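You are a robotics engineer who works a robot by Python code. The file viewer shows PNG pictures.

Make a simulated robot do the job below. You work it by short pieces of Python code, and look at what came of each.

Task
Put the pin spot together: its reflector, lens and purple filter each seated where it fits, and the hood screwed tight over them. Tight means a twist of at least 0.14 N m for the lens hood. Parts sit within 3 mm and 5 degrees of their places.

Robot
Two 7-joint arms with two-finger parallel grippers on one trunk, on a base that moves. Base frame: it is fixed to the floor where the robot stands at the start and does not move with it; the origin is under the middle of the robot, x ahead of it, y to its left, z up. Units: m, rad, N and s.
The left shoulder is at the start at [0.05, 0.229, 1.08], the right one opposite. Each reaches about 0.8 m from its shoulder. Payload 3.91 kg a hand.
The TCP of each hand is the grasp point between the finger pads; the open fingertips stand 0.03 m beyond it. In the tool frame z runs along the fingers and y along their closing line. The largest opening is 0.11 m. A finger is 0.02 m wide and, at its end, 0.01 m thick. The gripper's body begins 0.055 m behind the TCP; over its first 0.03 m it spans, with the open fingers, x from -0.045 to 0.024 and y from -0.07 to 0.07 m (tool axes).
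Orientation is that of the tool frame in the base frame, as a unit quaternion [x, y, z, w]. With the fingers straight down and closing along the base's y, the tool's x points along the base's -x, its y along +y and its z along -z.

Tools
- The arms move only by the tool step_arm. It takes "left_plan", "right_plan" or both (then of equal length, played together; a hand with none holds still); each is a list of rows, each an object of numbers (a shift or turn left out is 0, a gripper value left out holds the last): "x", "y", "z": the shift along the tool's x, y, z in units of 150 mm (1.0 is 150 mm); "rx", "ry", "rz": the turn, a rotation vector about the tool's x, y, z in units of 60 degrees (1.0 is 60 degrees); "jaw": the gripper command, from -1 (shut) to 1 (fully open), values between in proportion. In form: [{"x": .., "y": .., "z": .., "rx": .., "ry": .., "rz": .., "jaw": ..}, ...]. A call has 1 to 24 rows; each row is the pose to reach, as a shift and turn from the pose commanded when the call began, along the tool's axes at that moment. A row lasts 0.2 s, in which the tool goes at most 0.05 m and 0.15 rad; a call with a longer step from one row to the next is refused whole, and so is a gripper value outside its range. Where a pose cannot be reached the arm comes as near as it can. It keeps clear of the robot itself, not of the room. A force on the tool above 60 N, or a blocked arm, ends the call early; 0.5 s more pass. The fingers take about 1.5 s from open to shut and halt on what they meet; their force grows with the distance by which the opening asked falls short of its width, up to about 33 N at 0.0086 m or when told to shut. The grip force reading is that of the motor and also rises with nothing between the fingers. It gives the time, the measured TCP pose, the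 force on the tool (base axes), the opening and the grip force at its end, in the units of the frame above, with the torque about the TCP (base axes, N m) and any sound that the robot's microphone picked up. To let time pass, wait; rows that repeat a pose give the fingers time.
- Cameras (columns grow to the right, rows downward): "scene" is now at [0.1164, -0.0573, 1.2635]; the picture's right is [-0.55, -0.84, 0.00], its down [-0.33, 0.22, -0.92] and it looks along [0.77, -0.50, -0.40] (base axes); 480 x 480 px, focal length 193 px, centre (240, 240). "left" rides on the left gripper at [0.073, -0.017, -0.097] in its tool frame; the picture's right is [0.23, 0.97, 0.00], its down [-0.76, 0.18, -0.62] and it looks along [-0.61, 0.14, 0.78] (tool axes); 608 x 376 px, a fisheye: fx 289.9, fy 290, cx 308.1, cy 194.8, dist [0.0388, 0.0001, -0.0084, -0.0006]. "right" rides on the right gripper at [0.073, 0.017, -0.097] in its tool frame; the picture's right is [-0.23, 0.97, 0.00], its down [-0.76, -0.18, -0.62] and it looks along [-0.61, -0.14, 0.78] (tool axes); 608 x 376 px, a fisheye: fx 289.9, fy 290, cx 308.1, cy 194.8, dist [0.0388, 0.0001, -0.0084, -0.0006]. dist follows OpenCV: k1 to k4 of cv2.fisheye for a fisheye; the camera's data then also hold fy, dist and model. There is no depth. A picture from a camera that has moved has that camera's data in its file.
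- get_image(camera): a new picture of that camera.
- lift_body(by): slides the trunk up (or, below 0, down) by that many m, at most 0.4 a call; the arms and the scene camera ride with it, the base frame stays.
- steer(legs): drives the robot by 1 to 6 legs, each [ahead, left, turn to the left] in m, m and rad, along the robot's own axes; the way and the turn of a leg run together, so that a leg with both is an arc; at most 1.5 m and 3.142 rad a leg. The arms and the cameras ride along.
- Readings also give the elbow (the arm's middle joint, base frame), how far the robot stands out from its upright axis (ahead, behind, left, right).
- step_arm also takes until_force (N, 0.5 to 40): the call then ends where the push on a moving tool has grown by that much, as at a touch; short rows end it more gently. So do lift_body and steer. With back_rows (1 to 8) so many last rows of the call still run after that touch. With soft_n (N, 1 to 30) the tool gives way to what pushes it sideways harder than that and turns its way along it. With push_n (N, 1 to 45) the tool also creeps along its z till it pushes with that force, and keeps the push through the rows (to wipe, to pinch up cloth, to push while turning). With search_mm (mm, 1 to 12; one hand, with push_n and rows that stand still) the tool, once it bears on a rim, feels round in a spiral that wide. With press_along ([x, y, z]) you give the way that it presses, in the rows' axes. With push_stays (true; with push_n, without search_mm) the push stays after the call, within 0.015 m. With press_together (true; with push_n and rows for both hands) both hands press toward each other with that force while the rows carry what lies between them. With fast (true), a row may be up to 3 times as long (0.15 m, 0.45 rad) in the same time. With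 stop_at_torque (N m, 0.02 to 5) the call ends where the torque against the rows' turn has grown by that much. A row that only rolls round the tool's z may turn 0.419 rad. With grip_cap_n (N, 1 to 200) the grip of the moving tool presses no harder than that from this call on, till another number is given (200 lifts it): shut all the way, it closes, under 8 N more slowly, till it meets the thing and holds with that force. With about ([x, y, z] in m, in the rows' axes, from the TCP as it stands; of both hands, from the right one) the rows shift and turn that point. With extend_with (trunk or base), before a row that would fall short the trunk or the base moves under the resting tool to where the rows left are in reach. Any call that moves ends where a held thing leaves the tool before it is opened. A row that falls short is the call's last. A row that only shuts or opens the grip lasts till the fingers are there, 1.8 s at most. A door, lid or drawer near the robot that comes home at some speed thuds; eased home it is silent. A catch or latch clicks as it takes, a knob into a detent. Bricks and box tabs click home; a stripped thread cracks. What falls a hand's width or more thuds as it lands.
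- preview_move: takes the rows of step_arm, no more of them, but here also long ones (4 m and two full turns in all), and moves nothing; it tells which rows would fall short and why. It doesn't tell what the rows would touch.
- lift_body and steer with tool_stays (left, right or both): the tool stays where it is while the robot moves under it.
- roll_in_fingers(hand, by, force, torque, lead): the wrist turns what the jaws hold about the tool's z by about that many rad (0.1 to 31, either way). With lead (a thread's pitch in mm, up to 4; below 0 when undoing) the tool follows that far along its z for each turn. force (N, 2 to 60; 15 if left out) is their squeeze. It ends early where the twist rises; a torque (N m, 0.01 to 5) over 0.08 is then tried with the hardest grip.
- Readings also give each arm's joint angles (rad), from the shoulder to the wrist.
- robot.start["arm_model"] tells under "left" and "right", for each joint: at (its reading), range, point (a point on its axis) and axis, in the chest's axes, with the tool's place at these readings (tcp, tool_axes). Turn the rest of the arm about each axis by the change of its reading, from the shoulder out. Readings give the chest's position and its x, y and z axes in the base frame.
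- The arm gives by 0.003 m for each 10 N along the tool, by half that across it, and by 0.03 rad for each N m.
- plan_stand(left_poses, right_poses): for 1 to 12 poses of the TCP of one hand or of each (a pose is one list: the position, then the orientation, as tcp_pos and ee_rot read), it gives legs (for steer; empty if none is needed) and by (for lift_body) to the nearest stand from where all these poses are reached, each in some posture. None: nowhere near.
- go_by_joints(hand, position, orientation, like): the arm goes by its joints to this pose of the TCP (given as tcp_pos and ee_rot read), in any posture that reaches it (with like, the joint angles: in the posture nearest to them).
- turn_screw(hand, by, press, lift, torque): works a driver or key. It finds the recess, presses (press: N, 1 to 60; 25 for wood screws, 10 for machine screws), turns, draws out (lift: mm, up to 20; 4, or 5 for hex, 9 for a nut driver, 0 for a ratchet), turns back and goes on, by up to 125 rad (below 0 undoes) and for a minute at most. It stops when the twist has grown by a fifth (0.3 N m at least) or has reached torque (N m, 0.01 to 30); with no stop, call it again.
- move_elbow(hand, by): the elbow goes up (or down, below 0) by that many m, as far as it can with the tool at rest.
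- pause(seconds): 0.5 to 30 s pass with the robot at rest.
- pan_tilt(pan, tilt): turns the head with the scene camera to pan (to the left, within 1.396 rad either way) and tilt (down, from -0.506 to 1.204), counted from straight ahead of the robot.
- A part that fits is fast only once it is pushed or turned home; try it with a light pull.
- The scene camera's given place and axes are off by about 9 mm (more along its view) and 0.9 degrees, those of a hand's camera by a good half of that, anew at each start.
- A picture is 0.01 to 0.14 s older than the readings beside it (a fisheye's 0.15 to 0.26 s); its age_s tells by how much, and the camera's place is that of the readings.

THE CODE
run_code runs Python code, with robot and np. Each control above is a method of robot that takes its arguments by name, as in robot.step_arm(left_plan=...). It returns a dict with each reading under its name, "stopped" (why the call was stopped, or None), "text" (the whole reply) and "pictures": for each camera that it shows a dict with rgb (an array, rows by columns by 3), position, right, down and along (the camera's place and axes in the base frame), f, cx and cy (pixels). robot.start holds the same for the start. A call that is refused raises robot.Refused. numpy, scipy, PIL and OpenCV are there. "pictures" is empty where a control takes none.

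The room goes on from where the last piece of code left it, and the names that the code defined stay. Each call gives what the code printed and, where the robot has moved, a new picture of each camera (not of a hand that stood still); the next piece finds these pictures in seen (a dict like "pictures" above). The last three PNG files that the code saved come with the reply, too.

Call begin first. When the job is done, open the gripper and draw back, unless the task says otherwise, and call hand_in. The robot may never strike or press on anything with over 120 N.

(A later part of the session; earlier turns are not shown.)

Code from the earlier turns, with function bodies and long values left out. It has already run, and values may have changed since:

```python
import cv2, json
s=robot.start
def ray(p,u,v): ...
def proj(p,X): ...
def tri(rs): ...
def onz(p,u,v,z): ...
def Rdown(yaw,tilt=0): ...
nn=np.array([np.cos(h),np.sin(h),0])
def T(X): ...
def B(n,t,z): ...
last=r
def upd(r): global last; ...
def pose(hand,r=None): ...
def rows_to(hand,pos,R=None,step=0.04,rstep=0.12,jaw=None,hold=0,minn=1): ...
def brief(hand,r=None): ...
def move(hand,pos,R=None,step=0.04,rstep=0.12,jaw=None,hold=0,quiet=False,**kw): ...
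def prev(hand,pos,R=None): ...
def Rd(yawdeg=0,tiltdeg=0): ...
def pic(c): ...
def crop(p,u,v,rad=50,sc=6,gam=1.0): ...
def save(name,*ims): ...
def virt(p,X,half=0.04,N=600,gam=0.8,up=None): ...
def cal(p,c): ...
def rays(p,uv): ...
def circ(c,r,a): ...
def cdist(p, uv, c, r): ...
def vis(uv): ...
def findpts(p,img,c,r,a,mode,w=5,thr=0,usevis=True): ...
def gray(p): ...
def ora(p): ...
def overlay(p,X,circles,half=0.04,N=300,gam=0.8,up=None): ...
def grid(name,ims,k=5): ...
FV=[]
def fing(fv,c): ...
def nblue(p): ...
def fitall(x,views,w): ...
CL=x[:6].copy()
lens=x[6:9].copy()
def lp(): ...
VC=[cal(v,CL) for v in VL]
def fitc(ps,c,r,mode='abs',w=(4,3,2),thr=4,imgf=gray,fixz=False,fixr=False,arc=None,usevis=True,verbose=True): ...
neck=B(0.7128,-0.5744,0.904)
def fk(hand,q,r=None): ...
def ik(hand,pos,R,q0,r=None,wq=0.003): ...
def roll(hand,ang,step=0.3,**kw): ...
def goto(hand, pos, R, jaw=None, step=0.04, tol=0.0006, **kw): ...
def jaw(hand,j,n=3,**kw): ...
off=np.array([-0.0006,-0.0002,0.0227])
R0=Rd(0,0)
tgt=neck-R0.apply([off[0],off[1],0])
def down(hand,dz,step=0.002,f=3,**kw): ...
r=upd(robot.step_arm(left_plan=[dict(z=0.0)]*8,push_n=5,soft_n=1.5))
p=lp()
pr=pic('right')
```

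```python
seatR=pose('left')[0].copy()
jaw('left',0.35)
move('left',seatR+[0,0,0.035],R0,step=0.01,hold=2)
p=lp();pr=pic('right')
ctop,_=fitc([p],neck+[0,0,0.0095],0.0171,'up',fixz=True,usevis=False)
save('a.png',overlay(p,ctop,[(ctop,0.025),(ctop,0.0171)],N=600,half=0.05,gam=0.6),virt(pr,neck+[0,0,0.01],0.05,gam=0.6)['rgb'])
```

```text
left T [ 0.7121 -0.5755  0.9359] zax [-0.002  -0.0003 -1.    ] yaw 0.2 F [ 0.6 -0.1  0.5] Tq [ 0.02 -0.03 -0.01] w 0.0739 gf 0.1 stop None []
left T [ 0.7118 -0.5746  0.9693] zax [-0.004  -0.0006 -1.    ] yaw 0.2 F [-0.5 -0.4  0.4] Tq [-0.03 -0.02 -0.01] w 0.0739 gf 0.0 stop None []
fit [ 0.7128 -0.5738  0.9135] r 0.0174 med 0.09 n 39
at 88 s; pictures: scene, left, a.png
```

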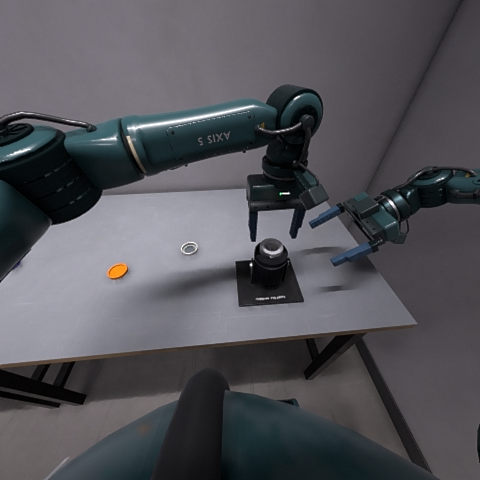

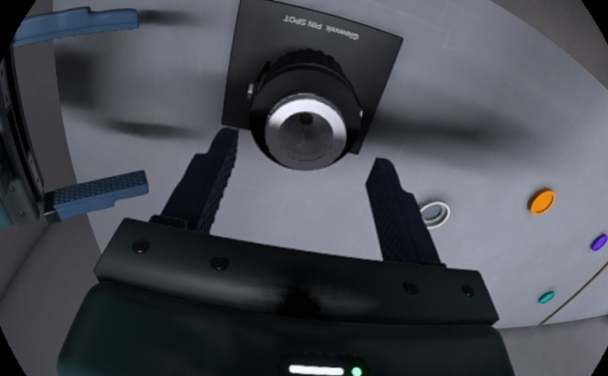

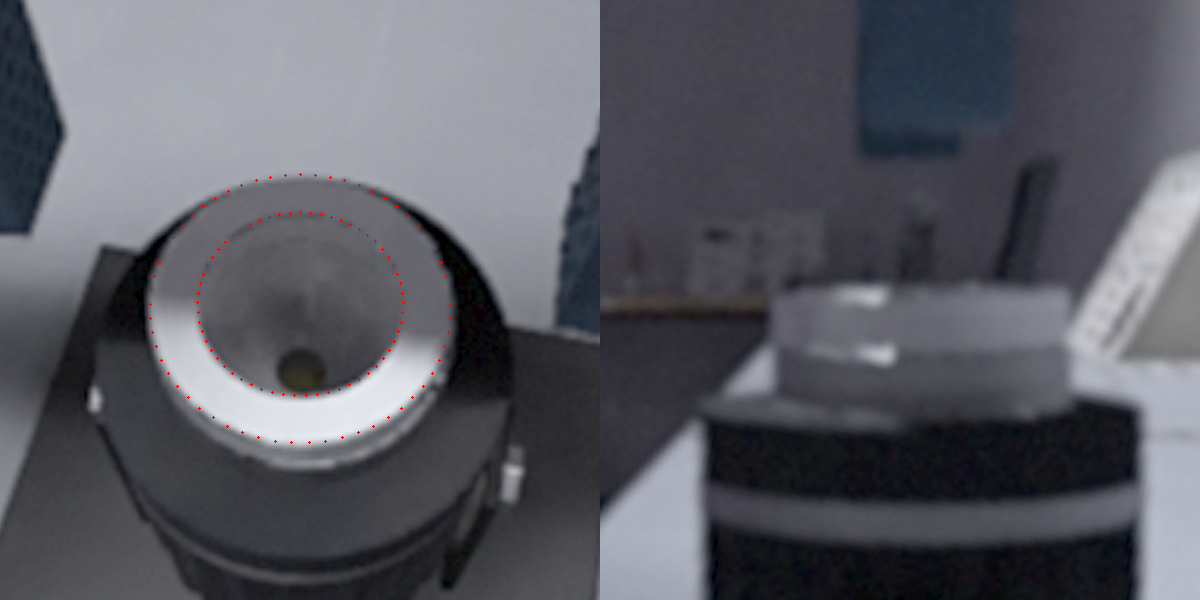

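```python
move('left',B(0.76,-0.45,0.98),R0)
goto('left',B(0.847,-0.3627,0.86),R0)
p=lp();c,rr=fitc([p],lens,0.0235,'ridge',thr=60,fixz=True,usevis=False)
goto('left',np.r_[c[:2],0.8140],R0,step=0.01)
p=lp();c,rr=fitc([p],c,0.0235,'ridge',thr=60,fixz=True,usevis=False)
tp,R=pose('left');print(R.inv().apply(c-tp))
save('a.png',overlay(p,c,[(c,rr)],N=600,half=0.05))
```

```text
left T [ 0.7606 -0.4502  0.9787] zax [ 0.0023 -0.0017 -1.    ] yaw 0.2 F [-0.2  0.4 -0.1] Tq [0.03 0.01 0.02] w 0.0739 gf 0.1 stop None []
left T [ 0.8468 -0.3633  0.8598] zax [-0.0006  0.004  -1.    ] yaw 0.1 F [-0.3  0.   0.3] Tq [0. 0. 0.] w 0.0739 gf 0.1 stop None []
fit [ 0.8488 -0.3607  0.7914] r 0.0235 med 0.33 n 49
left T [ 0.8519 -0.3609  0.8139] zax [ 0.0017  0.0023 -1.    ] yaw -0.2 F [-0.   0.8 -0.4] Tq [-0.02  0.03 -0.03] w 0.0739 gf 0.0 stop None []
fit [ 0.8502 -0.3623  0.7914] r 0.0234 med 0.61 n 44
[ 0.0017 -0.0015  0.0225]
at 94 s; pictures: scene, left, a.png
```

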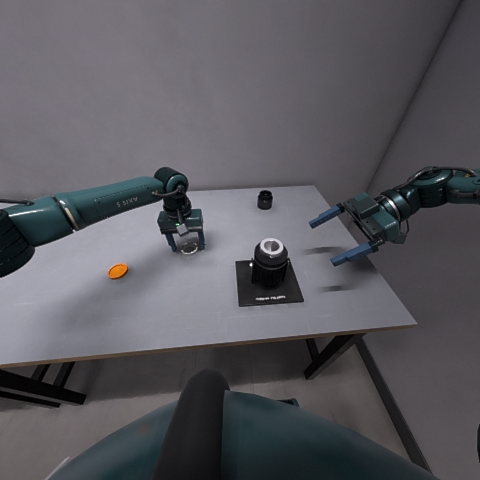

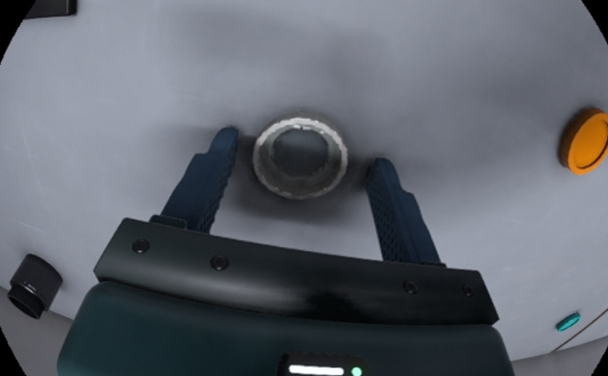

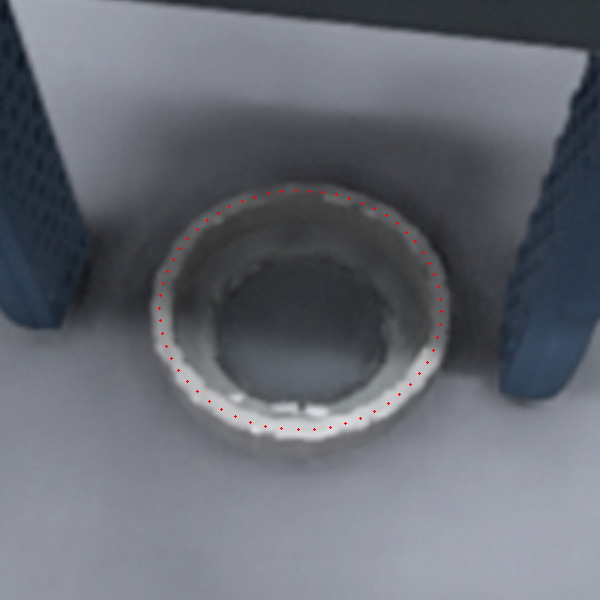

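```python
def nudge(hand,dx=0,dy=0,dz=0,n=3,**kw):
    r=upd(robot.step_arm(**{hand+'_plan':[dict(x=float(dx/.15),y=float(dy/.15),z=float(dz/.15))]*n},**kw));brief(hand);return r
nudge('left',0.0018,-0.0014)
p=lp();c,rr=fitc([p],c,0.0235,'ridge',thr=60,fixz=True,usevis=False)
tp,R=pose('left');print(R.inv().apply(c-tp))
jaw('left',0.03)
jaw('left',-1,grip_cap_n=15)
tp,R=pose('left')
move('left',tp+[0,0,0.02],R0,step=0.01)
move('left',B(0.78,-0.42,0.98),R0)
move('left',B(0.7125,-0.575,0.975),R0,hold=2)
p=lp();tp,R=pose('left')
c,_=fitc([p],tp+R.apply([0,0,0.0225]),0.0235,'ridge',thr=60,fixz=True,usevis=False)
print('in hand',R.inv().apply(c-tp))
pr=pic('right')
save('a.png',overlay(p,c,[(c,0.0235)],N=600,half=0.05),virt(pr,c-[0,0,0.02],0.05,gam=0.6)['rgb'])
```

```text
left T [ 0.8485 -0.3613  0.8142] zax [ 0.0017  0.0023 -1.    ] yaw -0.2 F [ 0.1 -0.8 -0.6] Tq [-0.01  0.02  0.  ] w 0.0739 gf 0.0 stop None []
fit [ 0.8472 -0.3626  0.7914] r 0.0233 med 0.4 n 43
[ 0.0013 -0.0014  0.0228]
left T [ 0.8484 -0.3612  0.8142] zax [ 0.0017  0.0023 -1.    ] yaw -0.2 F [-0.5  0.7 -1.3] Tq [0.01 0.03 0.  ] w 0.0562 gf 0.0 stop None []
left T [ 0.8484 -0.3612  0.8142] zax [ 0.0017  0.0023 -1.    ] yaw -0.2 F [-0.4 -0.2 -0.3] Tq [ 0.   -0.01  0.  ] w 0.0488 gf 12.1 stop None []
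left T [ 0.8481 -0.3614  0.8336] zax [ 0.0014  0.0043 -1.    ] yaw -0.1 F [0.5 0.1 0.2] Tq [-0.    0.01 -0.03] w 0.0488 gf 12.4 stop None []
left T [ 0.778  -0.4205  0.9823] zax [ 0.0029 -0.0056 -1.    ] yaw 0.4 F [-0.5  0.2 -0.9] Tq [-0.03 -0.04  0.  ] w 0.0488 gf 12.8 stop None []
left T [ 0.7129 -0.574   0.9721] zax [ 0.002   0.0003 -1.    ] yaw -0.2 F [-0.4  0.4  0. ] Tq [-0.06 -0.02 -0.01] w 0.0488 gf 12.6 stop None []
fit [ 0.7149 -0.5716  0.9496] r 0.0249 med 0.36 n 38
in hand [-0.002   0.0024  0.0225]
at 102 s; pictures: scene, left, a.png
```

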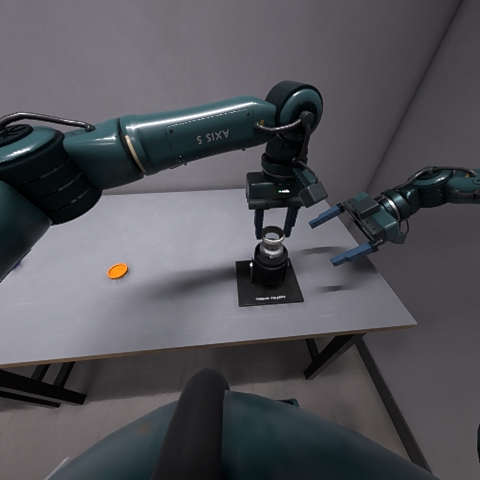

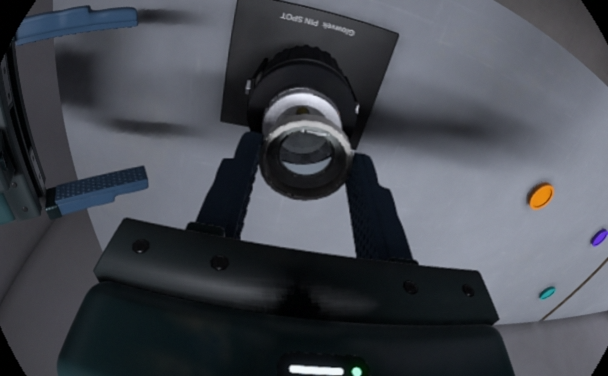

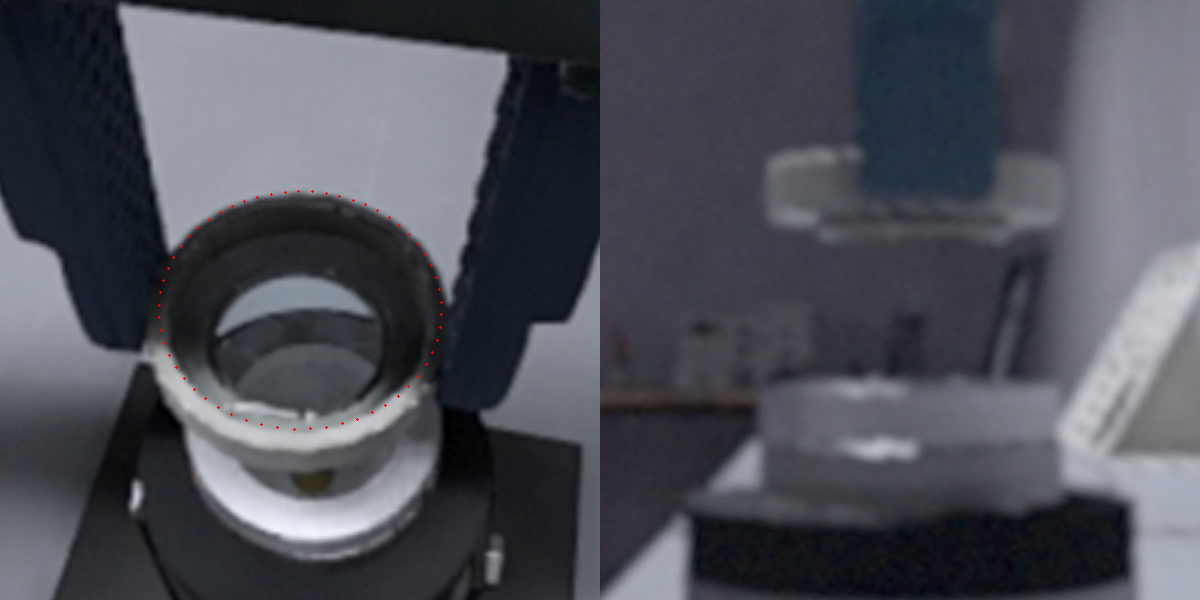

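```python
move('left',np.r_[pose('left')[0][:2],0.953]-nn*0.0006,R0,step=0.005,hold=3)
p=lp();pr=pic('right');tp,R=pose('left')
cl=tp+R.apply([0,-0.0002,0.0225])
ax=np.r_[cl[:2],0.9135]
v=virt(pr,neck+[0,0,0.015],0.04,800,gam=0.6)
save('a.png',overlay(p,cl,[(cl,0.0253),(ax,0.0253),(ax-[0,0,0.02],0.037)],N=800,half=0.05,gam=0.6),v['rgb'])
```

```text
left T [ 0.7135 -0.5744  0.9535] zax [ 0.  0. -1.] yaw -0.3 F [-1.2  0.9 -0.8] Tq [-0.02 -0.01  0.  ] w 0.0488 gf 11.8 stop None []
at 104 s; pictures: scene, left, a.png
```

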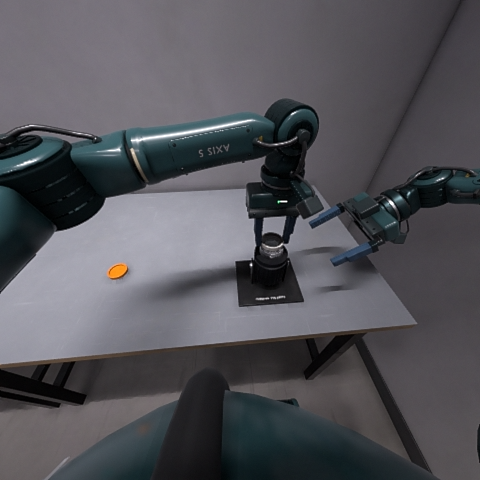

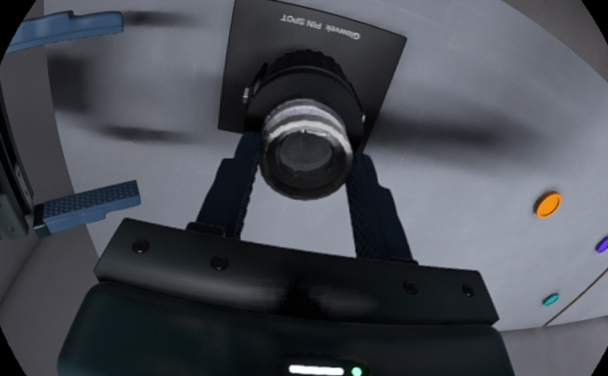

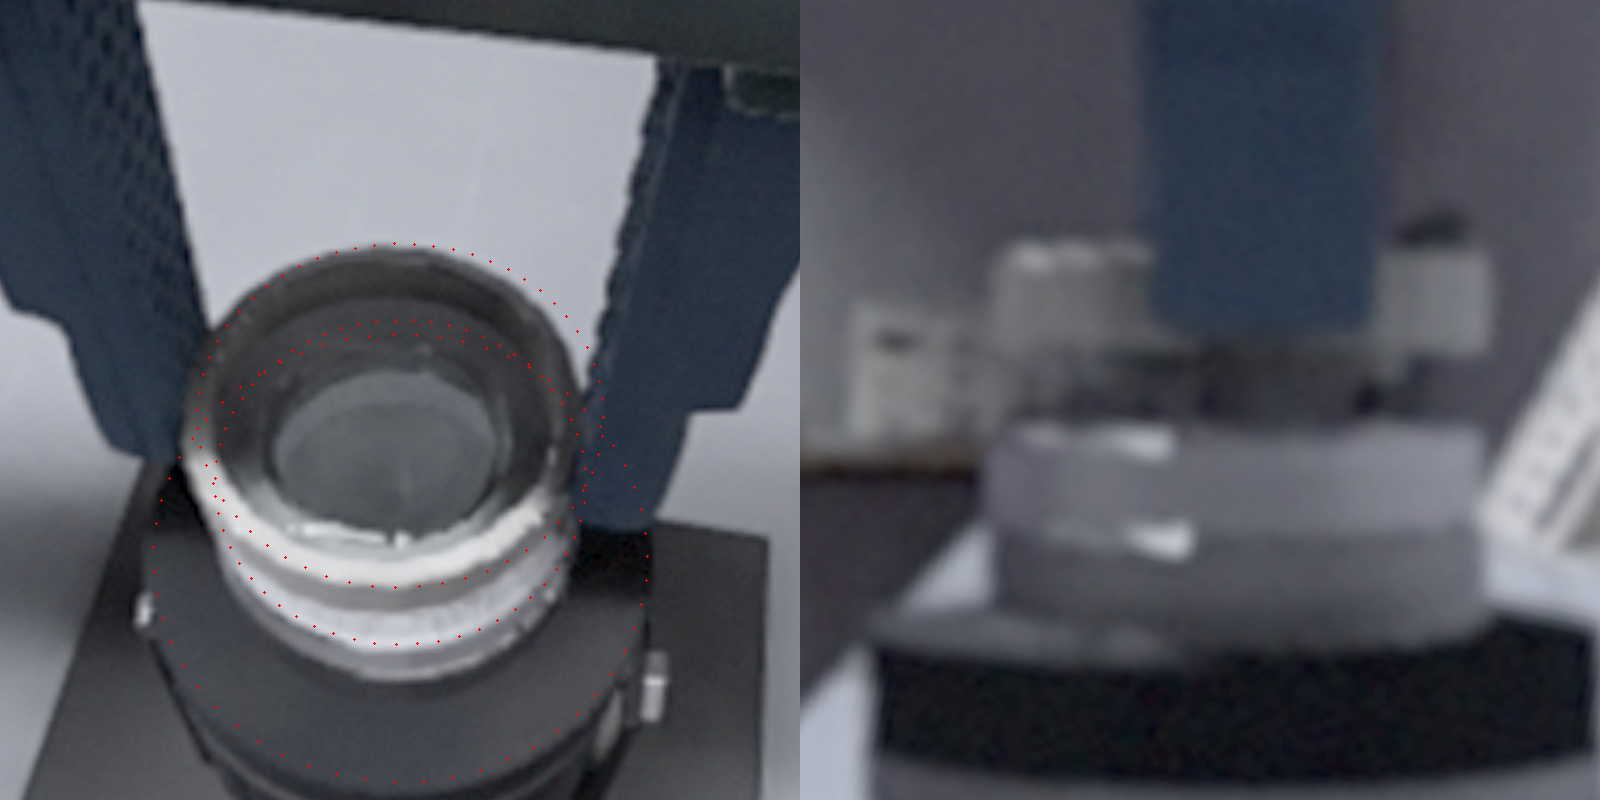

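```python
for i in range(3):
    r=robot.get_image(camera='left');pp=r['pictures']['left']
    print([k for k in r if k!='pictures'][:6])
    tp,R=pose('left')
    print(R.inv().apply(pp['position']-tp),R.inv().apply(pp['along']),R.inv().apply(pp['right']),pp['position'])
for fv in FV:
    pp,(tp,R),_=fv;print(R.inv().apply(pp['position']-tp),R.inv().apply(pp['along']),R.inv().apply(pp['right']))
for k in ('left',):
    pp=s['pictures'][k];tp,R=pose(k,s);print(R.inv().apply(pp['position']-tp),R.inv().apply(pp['along']),R.inv().apply(pp['right']))
r=upd(robot.pause(seconds=0.5));brief('left')
```

```text
['stopped', 'text', 'taken']
[ 0.0736 -0.0166 -0.0982] [-0.6079  0.143   0.781 ] [ 0.2284  0.9736 -0.0005] [ 0.4367 -0.7533  1.0517]
['stopped', 'text', 'taken']
[ 0.0736 -0.0166 -0.0982] [-0.6079  0.143   0.781 ] [ 0.2284  0.9736 -0.0005] [ 0.4367 -0.7533  1.0517]
['stopped', 'text', 'taken']
[ 0.0736 -0.0166 -0.0982] [-0.6079  0.143   0.781 ] [ 0.2284  0.9736 -0.0005] [ 0.4367 -0.7533  1.0517]
[ 0.0732 -0.0183 -0.0968] [-0.608   0.1431  0.781 ] [ 0.2287  0.9735 -0.0002]
[ 0.0732 -0.0183 -0.0968] [-0.608   0.1431  0.781 ] [ 0.2288  0.9735 -0.0001]
[ 0.0732 -0.0183 -0.0968] [-0.608   0.1431  0.781 ] [ 0.2288  0.9735 -0.0002]
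[ 0.0726 -0.0157 -0.0938] [-0.6068  0.1415  0.7822] [ 0.2266  0.974  -0.0004]
left T [ 0.7136 -0.5744  0.9536] zax [ 0.0043 -0.0014 -1.    ] yaw -0.3 F [ 0.1 -0.5 -0.5] Tq [-0.01  0.01  0.02] w 0.0488 gf 12.5 stop None []
at 104 s; pictures: scene
```

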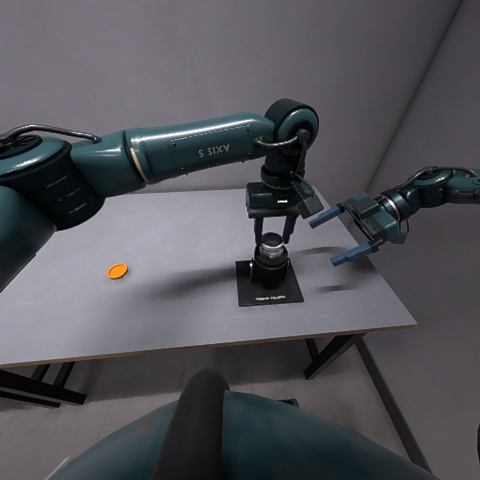

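```python
pp=cal(FV[0][0],CL);tp,R=FV[0][1]
CT={k:R.inv().apply(pp[k]-(tp if k=='position' else 0)) for k in ('position','right','down','along')}
print(CT)
def lpt():
    p=dict(pic('left'));tp,R=pose('left')
    for k in CT: p[k]=R.apply(CT[k])+(tp if k=='position' else 0)
    return p
nudge('left',0.0009,-0.0009,0.001,n=4)
p=lpt();pr=pic('right');tp,R=pose('left')
cl=tp+R.apply([0,0,0.0225])
ax=np.r_[cl[:2],0.9135]
v=virt(pr,neck+[0,0,0.015],0.04,800,gam=0.6)
save('a.png',overlay(p,cl,[(cl,0.0253),(ax,0.0253),(ax-[0,0,0.02],0.037)],N=800,half=0.05,gam=0.6),v['rgb'])
```

```text
{'position': array([ 0.0809, -0.0156, -0.1054]), 'right': array([0.2188, 0.9758, 0.0058]), 'down': array([-0.7609,  0.1743, -0.6251]), 'along': array([-0.6109,  0.1324,  0.7806])}
left T [ 0.7117 -0.5747  0.953 ] zax [ 0.0017  0.0023 -1.    ] yaw -0.3 F [0.2 0.2 0.5] Tq [0.02 0.03 0.01] w 0.0488 gf 11.7 stop None []
at 105 s; pictures: scene, a.png
```

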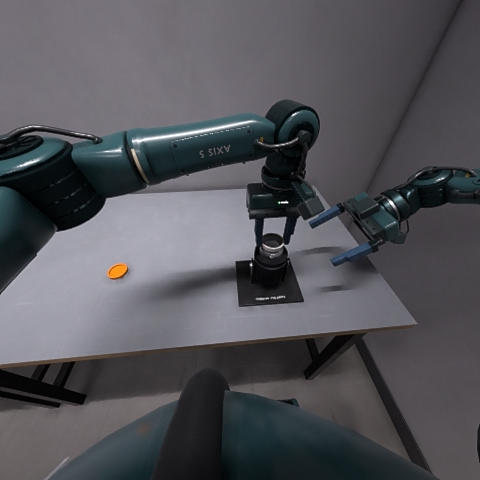

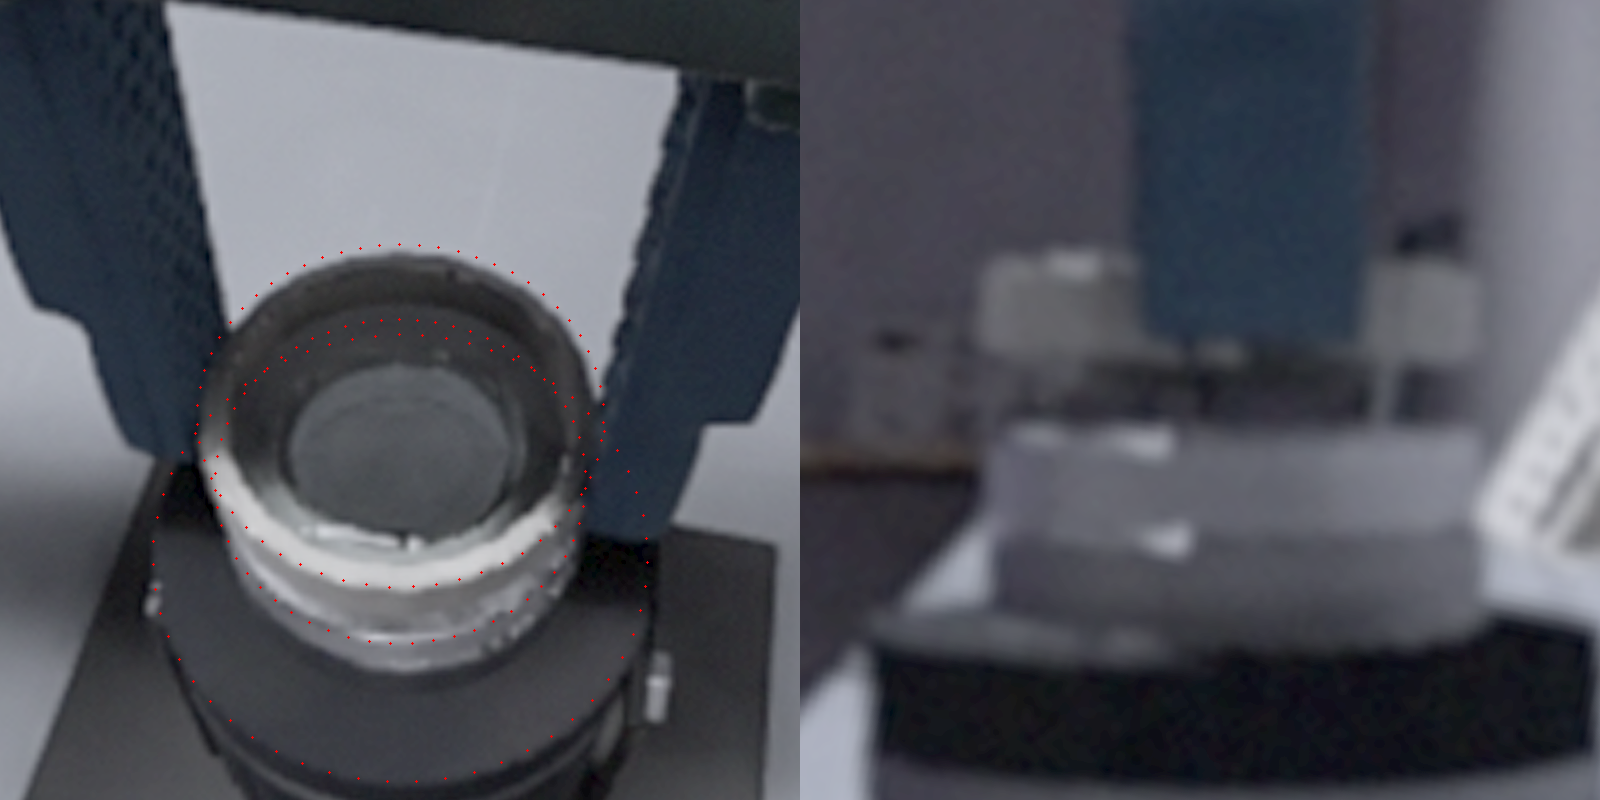

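```python
nudge('left',-0.0004,-0.0005,0.001,n=3)
down('left',0.009,step=0.001,f=3)
r=upd(robot.step_arm(left_plan=[dict(z=0.0)]*6,push_n=4,soft_n=1.5));brief('left')
p=lpt();pr=pic('right');tp,R=pose('left')
cl=tp+R.apply([0,0,0.0225])
v=virt(pr,neck+[0,0,0.015],0.04,800,gam=0.6)
save('a.png',overlay(p,cl,[(cl,0.0253),(np.r_[cl[:2],0.8935],0.037)],N=800,half=0.05,gam=0.6),v['rgb'])
```

```text
left T [ 0.7121 -0.576   0.9525] zax [ 0.0017  0.0023 -1.    ] yaw -0.3 F [ 0.3 -0.6  1. ] Tq [ 0.02 -0.    0.01] w 0.0488 gf 12.6 stop None []
left T [ 0.7133 -0.5761  0.9456] zax [ 0.0017  0.0023 -1.    ] yaw -0.3 F [-0.8 -1.2  0.3] Tq [ 0.02 -0.    0.  ] w 0.0488 gf 12.4 stop stopped in row 9 (left hand): the force on the tool changed by as much as was asked; the commanded pose now lies on the row's line, as far along as the tool got []
left T [ 0.7134 -0.5762  0.9455] zax [-0.0043  0.0014 -1.    ] yaw -0.3 F [-0.3 -0.6  3.7] Tq [ 0.06 -0.02  0.01] w 0.0488 gf 12.4 stop None []
at 110 s; pictures: scene, left, a.png
```

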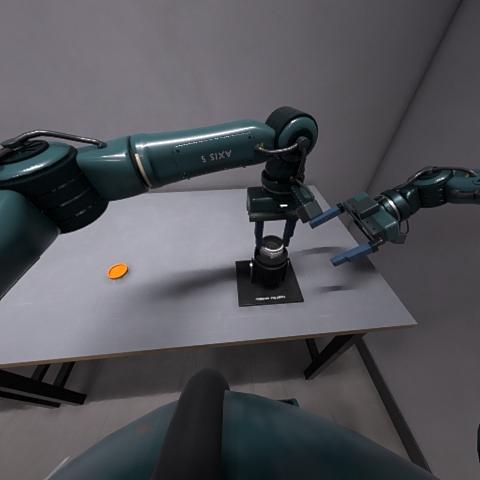

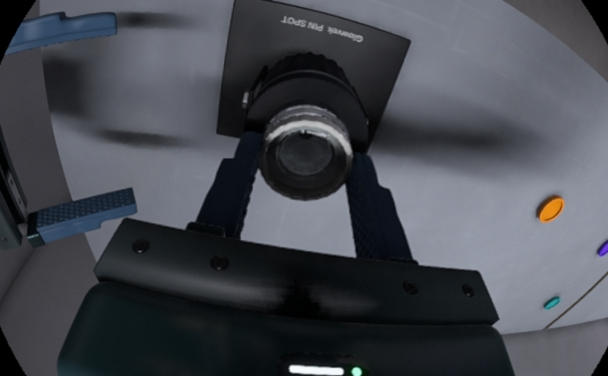

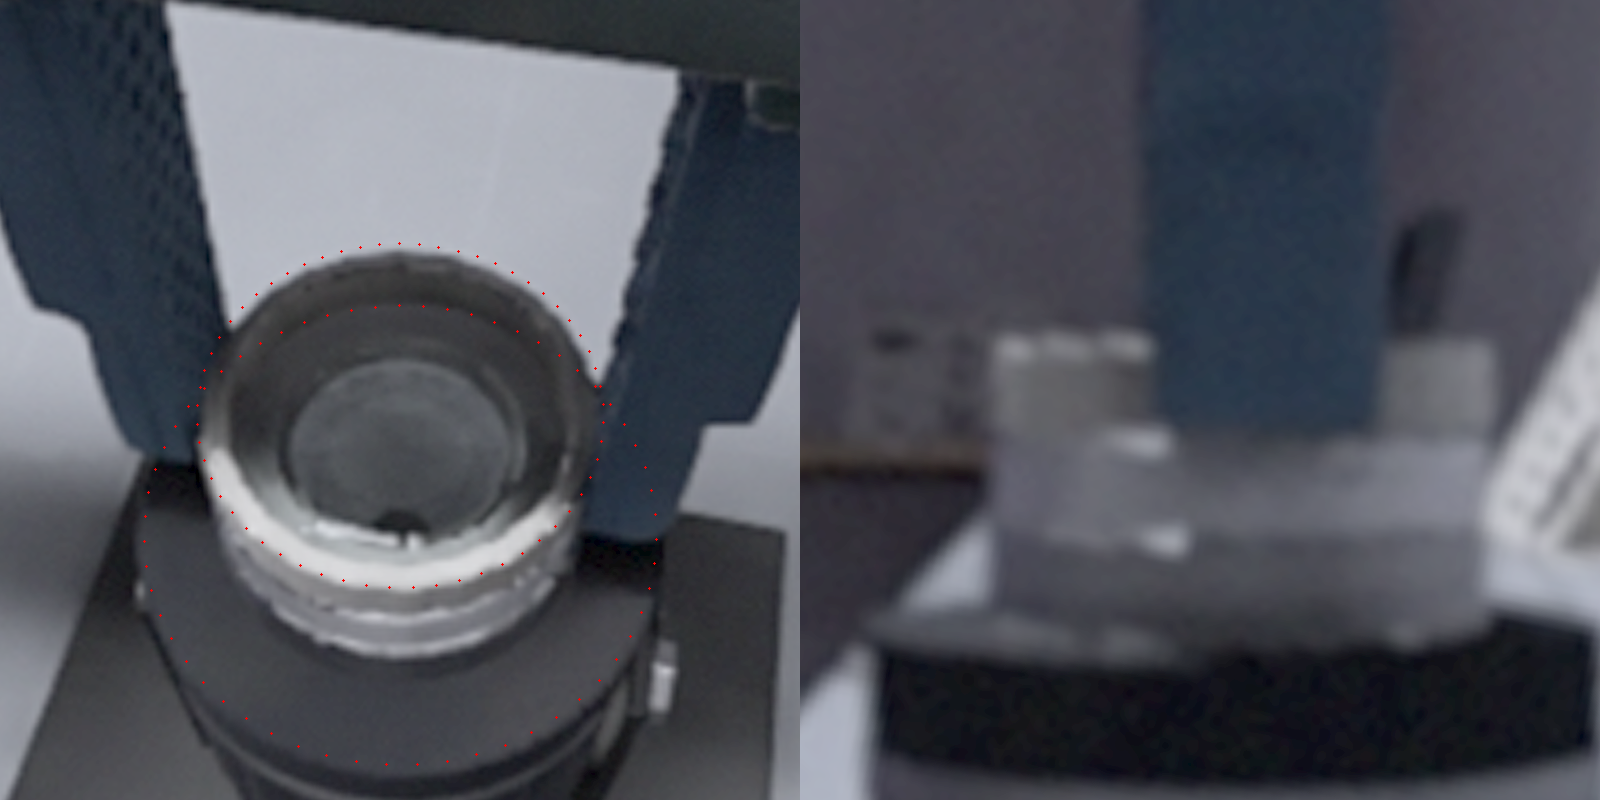

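```python
nudge('left',0.0006,0.0006,0.0,n=3)
seatL=pose('left')[0].copy()
jaw('left',0.35)
nudge('left',0,0,-0.03,n=4)
p=lpt();pr=pic('right');tp,R=pose('left')
cb,_=fitc([p],np.r_[tp[:2],0.9232],0.0235,'ridge',thr=60,fixz=True,usevis=False)
v=virt(pr,neck+[0,0,0.015],0.04,800,gam=0.6)
save('a.png',overlay(p,cb,[(cb,0.0253),(np.r_[cb[:2],0.8935],0.037)],N=800,half=0.05,gam=0.6),v['rgb'])
```

```text
left T [ 0.7135 -0.5757  0.9455] zax [-0.0043  0.0014 -1.    ] yaw -0.3 F [-0.4 -1.2  1.5] Tq [-0.   -0.03  0.03] w 0.0488 gf 13.0 stop None []
left T [ 0.7136 -0.5749  0.943 ] zax [-0.0043  0.0014 -1.    ] yaw -0.3 F [ 0.2 -1.   1.3] Tq [-0.02  0.02  0.02] w 0.0749 gf 0.0 stop None []
left T [ 0.7122 -0.5756  0.9734] zax [-0.0043  0.0014 -1.    ] yaw -0.3 F [0.9 0.4 0.6] Tq [ 0.01 -0.02 -0.04] w 0.0749 gf 0.0 stop None []
fit [ 0.7132 -0.5748  0.9232] r 0.0237 med 0.15 n 24
at 112 s; pictures: scene, left, a.png
```

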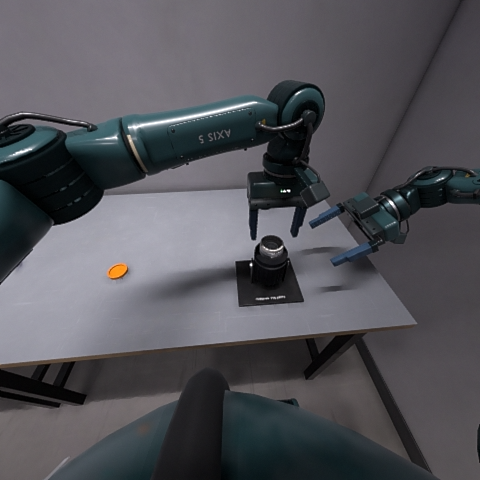

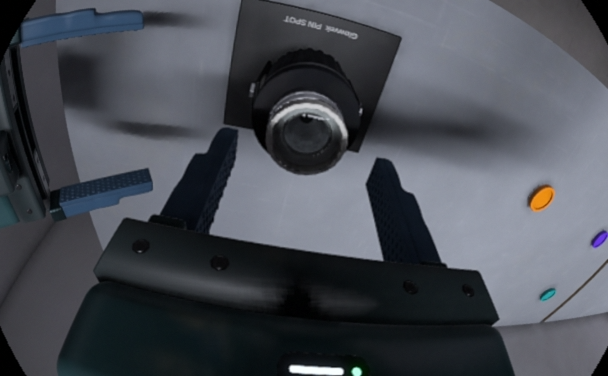

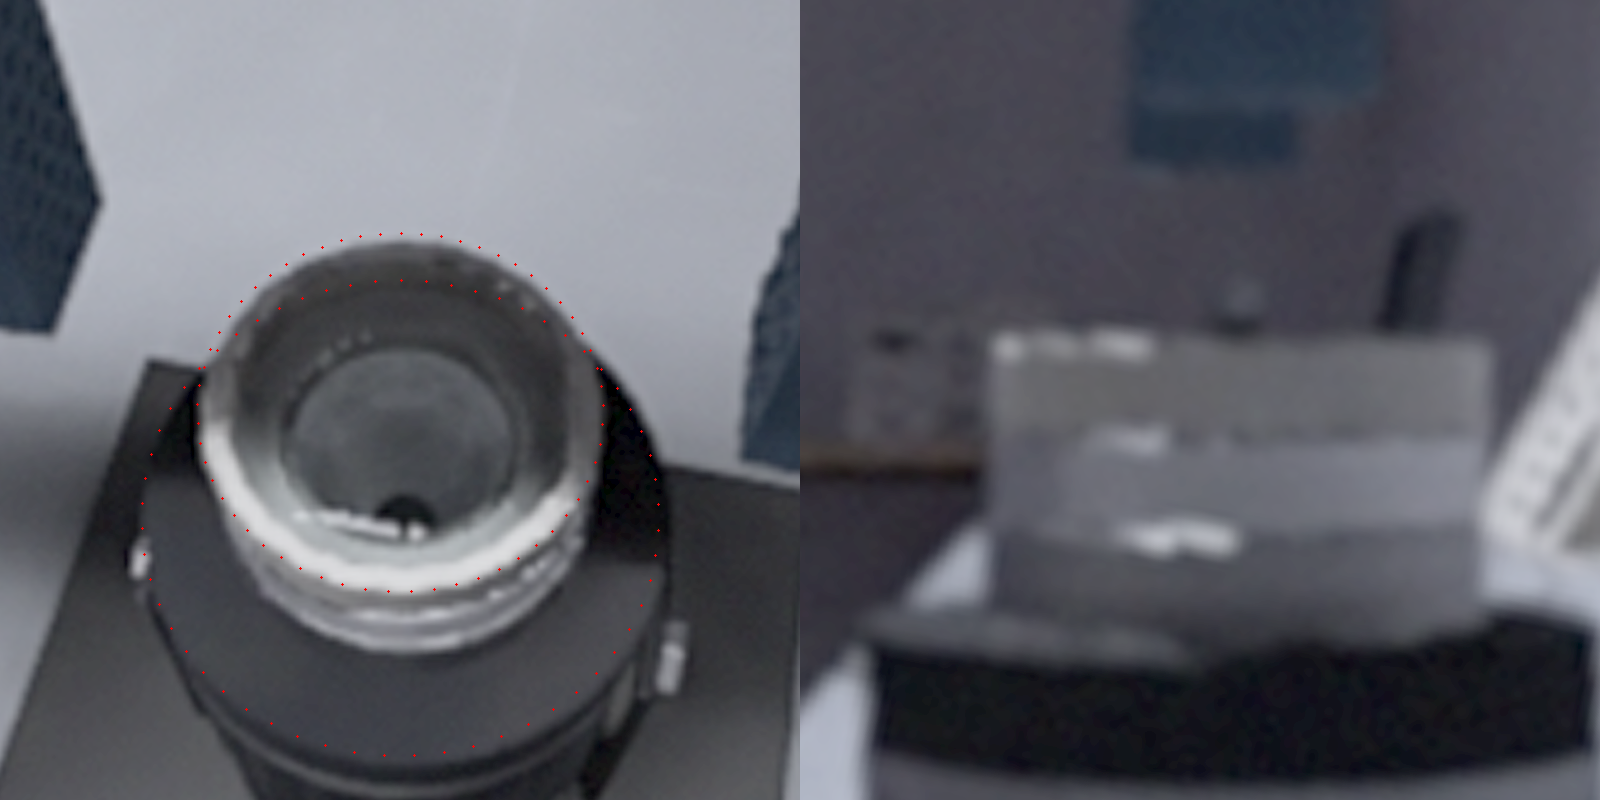

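```python
def blob(p,kind='purple'):
    a=p['rgb'].astype(float)
    m=((a[...,2]-a[...,1]>50)&(a[...,0]-a[...,1]>12)).astype(np.uint8)
    n,l,st,ce=cv2.connectedComponentsWithStats(m)
    if n<2: return None
    i=1+st[1:,4].argmax();return ce[i],st[i,4]
rs=[]
for i in (0,1,2,4,5,8,10,13):
    b=blob(VC[i]);rs.append(ray(VC[i],*b[0]))
purple,e=tri(rs);print(T(purple),e)
purple=onz(VC[13],*blob(VC[13])[0],0.787);print(T(purple))
move('left',B(0.72,-0.50,1.02),R0)
move('left',B(0.74,-0.15,1.0),R0)
move('right',B(0.70,-0.77,0.96),Rd(90,55))
move('right',B(0.68,-0.77,1.10),Rd(90,55))
print(T(np.array(last['right_elbow'])),T(np.array(last['chest position'])))
print(robot.plan_stand(left_poses=[list(purple+[0,0,0.03])+list(R0.as_quat())])['text'])
```

```text
[0.8391 0.1476 0.787 ] [0.0008, 0.0024, 0.0014, 0.002, 0.0012, 0.0009, 0.0005, 0.0004]
[0.8391 0.1469 0.787 ]
left T [ 0.7197 -0.4987  1.0198] zax [-0.0017 -0.0023 -1.    ] yaw 0.2 F [ 0.5 -1.  -0.7] Tq [-0.02 -0.02 -0.01] w 0.0749 gf 0.0 stop None []
left T [ 0.7394 -0.1502  1.001 ] zax [-0.0003  0.002  -1.    ] yaw 0.2 F [ 0.7  0.5 -0.1] Tq [0.   0.03 0.02] w 0.0749 gf 0.1 stop None []
right T [ 0.6995 -0.7693  0.9613] zax [-0.0019  0.8202 -0.572 ] yaw 90.1 F [ 0.3 -0.9  0.2] Tq [ 0.01 -0.02  0.03] w 0.11 gf 0.1 stop None []
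right T [ 0.68   -0.7688  1.0982] zax [ 0.0032  0.8171 -0.5765] yaw 89.9 F [ 1.1 -0.4 -0.3] Tq [ 0.02 -0.    0.01] w 0.11 gf 0.2 stop None []
[ 0.3831 -0.9786  1.1844] [ 0.2898 -0.4622  1.0772]
legs: [[0.15, 0.075, 0.0]]
by: 0.0
at 118 s; pictures: scene, right, left
```

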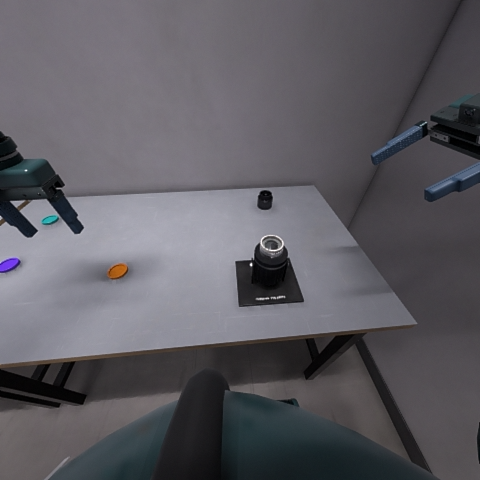

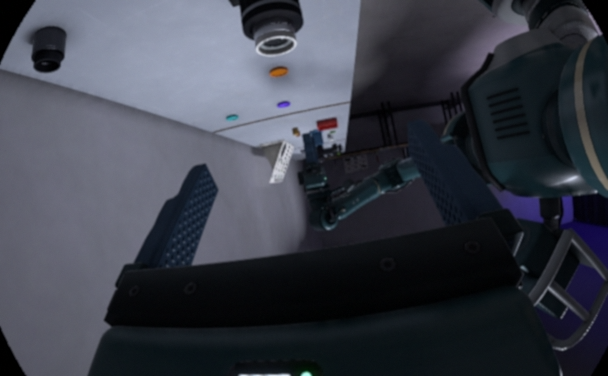

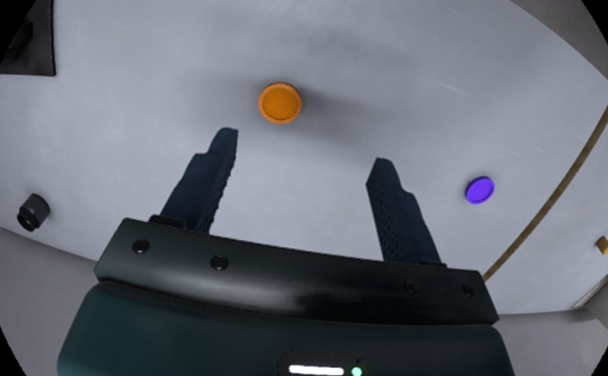

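```python
stand0=np.array(last['robot x, y, heading'])
r=upd(robot.steer(legs=[[0,0.25,0]]));print(r['stopped'],r['robot x, y, heading'])
move('left',np.r_[purple[:2],0.87],R0,hold=3)
p=lpt()
def pur(p): a=p['rgb'].astype(float);return a[...,2]-a[...,1]
tp,R=pose('left')
c0=onz(p,*blob(p)[0],0.787);c0[2]=0.7915;print(T(c0))
c,rr=fitc([p],c0,0.025,'down',imgf=lambda p:np.minimum(pur(p),60),arc=(-1.7,1.7),fixz=True,usevis=False)
save('a.png',overlay(p,c,[(c,rr),(c-[0,0,0.01],rr)],N=600,half=0.05))
```

```text
None [0.2129, -0.2904, -0.303]
left T [0.8388 0.1465 0.8708] zax [-0.0006  0.004  -1.    ] yaw 0.2 F [-0.2 -0.3 -0.1] Tq [-0.04 -0.01 -0.01] w 0.0749 gf 0.1 stop None []
[0.8344 0.1473 0.7915]
fit [0.8381 0.1472 0.7915] r 0.0253 med 0.22 n 38
at 122 s; pictures: scene, right, left, a.png
```

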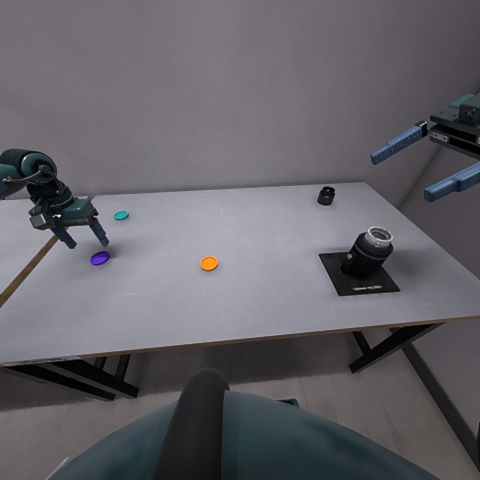

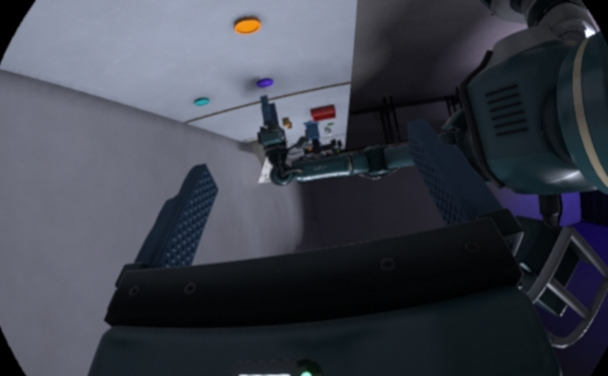

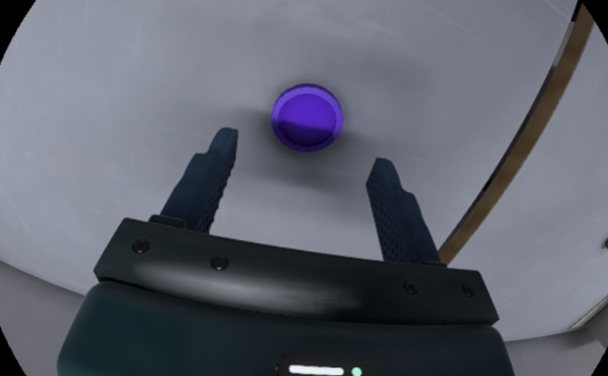

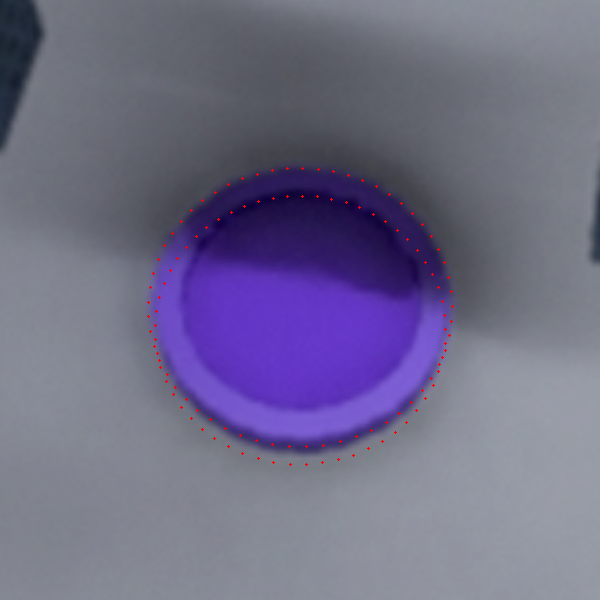

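```python
move('left',np.r_[c[:2],0.8135]+nn*0.0004,R0,step=0.01,hold=3)
p=lpt();tp,R=pose('left')
c,rr=fitc([p],c,0.025,'down',imgf=lambda p:np.minimum(pur(p),40),arc=(-1.7,1.7),fixz=True,usevis=False)
print(R.inv().apply(c-tp))
save('a.png',overlay(p,c,[(c,rr),(c-[0,0,0.01],rr)],N=700,half=0.05,gam=0.6))
```

```text
left T [0.8393 0.1471 0.812 ] zax [ 0.0006 -0.004  -1.    ] yaw -0.4 F [ 0.1 -0.5 -0.4] Tq [ 0.02 -0.   -0.03] w 0.0749 gf 0.1 stop None []
fit [0.8391 0.1474 0.7915] r 0.0247 med 0.13 n 38
[0.0002 0.0004 0.0205]
at 124 s; pictures: scene, left, a.png
```

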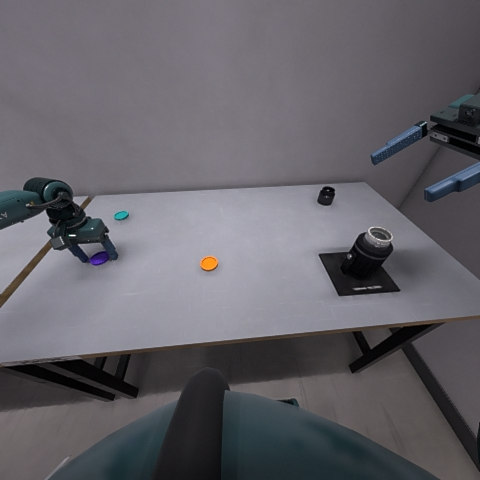

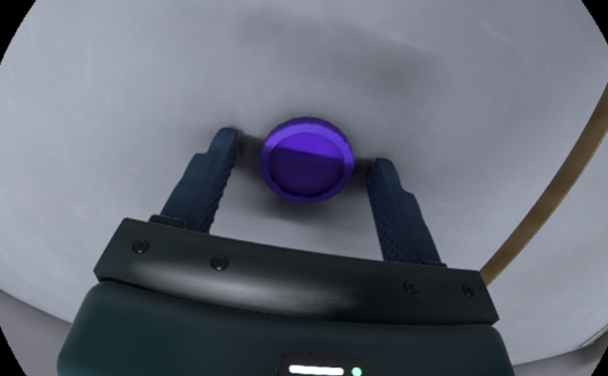

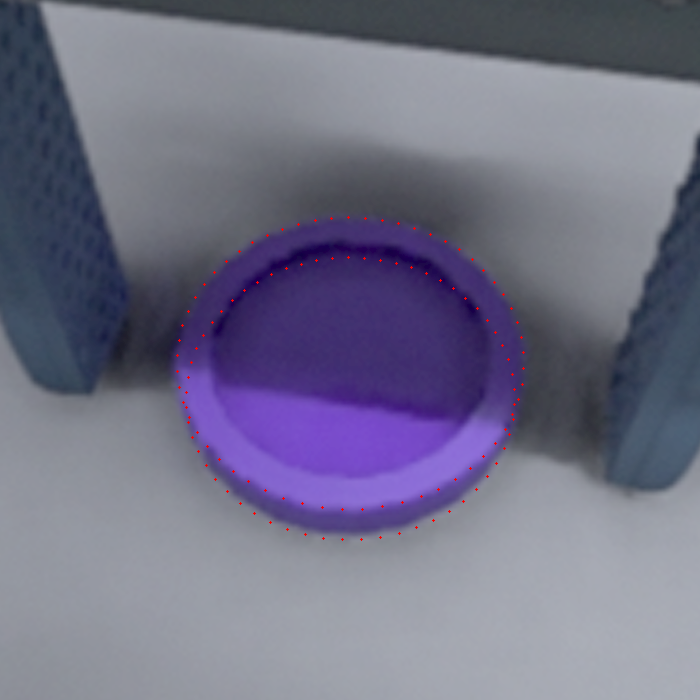

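```python
nudge('left',0,0,-0.001)
jaw('left',0.03)
jaw('left',-1,grip_cap_n=15)
nudge('left',0,0,-0.02,n=2)
move('left',B(0.74,-0.05,1.0),R0,hold=1)
r=upd(robot.steer(legs=[[0,-0.25,0]]));print(r['stopped'],r['robot x, y, heading'],stand0)
brief('left')
```

```text
left T [0.8397 0.1466 0.8137] zax [ 0.0006 -0.004  -1.    ] yaw -0.4 F [ 0.3 -0.   0.3] Tq [ 0.02 -0.03  0.02] w 0.0749 gf 0.2 stop None []
left T [0.8397 0.1466 0.8137] zax [ 0.0006 -0.004  -1.    ] yaw -0.4 F [-0.4 -0.1 -0.4] Tq [-0.02 -0.03 -0.01] w 0.0563 gf 0.1 stop None []
left T [0.8398 0.1466 0.8137] zax [ 0.0006 -0.004  -1.    ] yaw -0.4 F [ 0.2  0.1 -1.4] Tq [ 0.   -0.01  0.03] w 0.0494 gf 13.3 stop None []
left T [0.8397 0.1476 0.8352] zax [ 0.0006 -0.004  -1.    ] yaw -0.4 F [-1.2  0.1 -0.3] Tq [0.01 0.   0.02] w 0.0494 gf 12.7 stop None []
left T [ 0.7398 -0.0516  0.9977] zax [-0.0003  0.002  -1.    ] yaw 0.2 F [-0.1  0.8 -0.3] Tq [-0.   -0.03  0.  ] w 0.0494 gf 12.8 stop None []
None [0.1425, -0.53, -0.299] [ 0.1401 -0.5262 -0.299 ]
left T [ 0.7394 -0.3023  0.9997] zax [-0.0003  0.002  -1.    ] yaw 0.2 F [ 0.1 -0.3  0.1] Tq [-0.03  0.03 -0.02] w 0.0494 gf 12.6 stop None []
at 133 s; pictures: scene, right, left
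```

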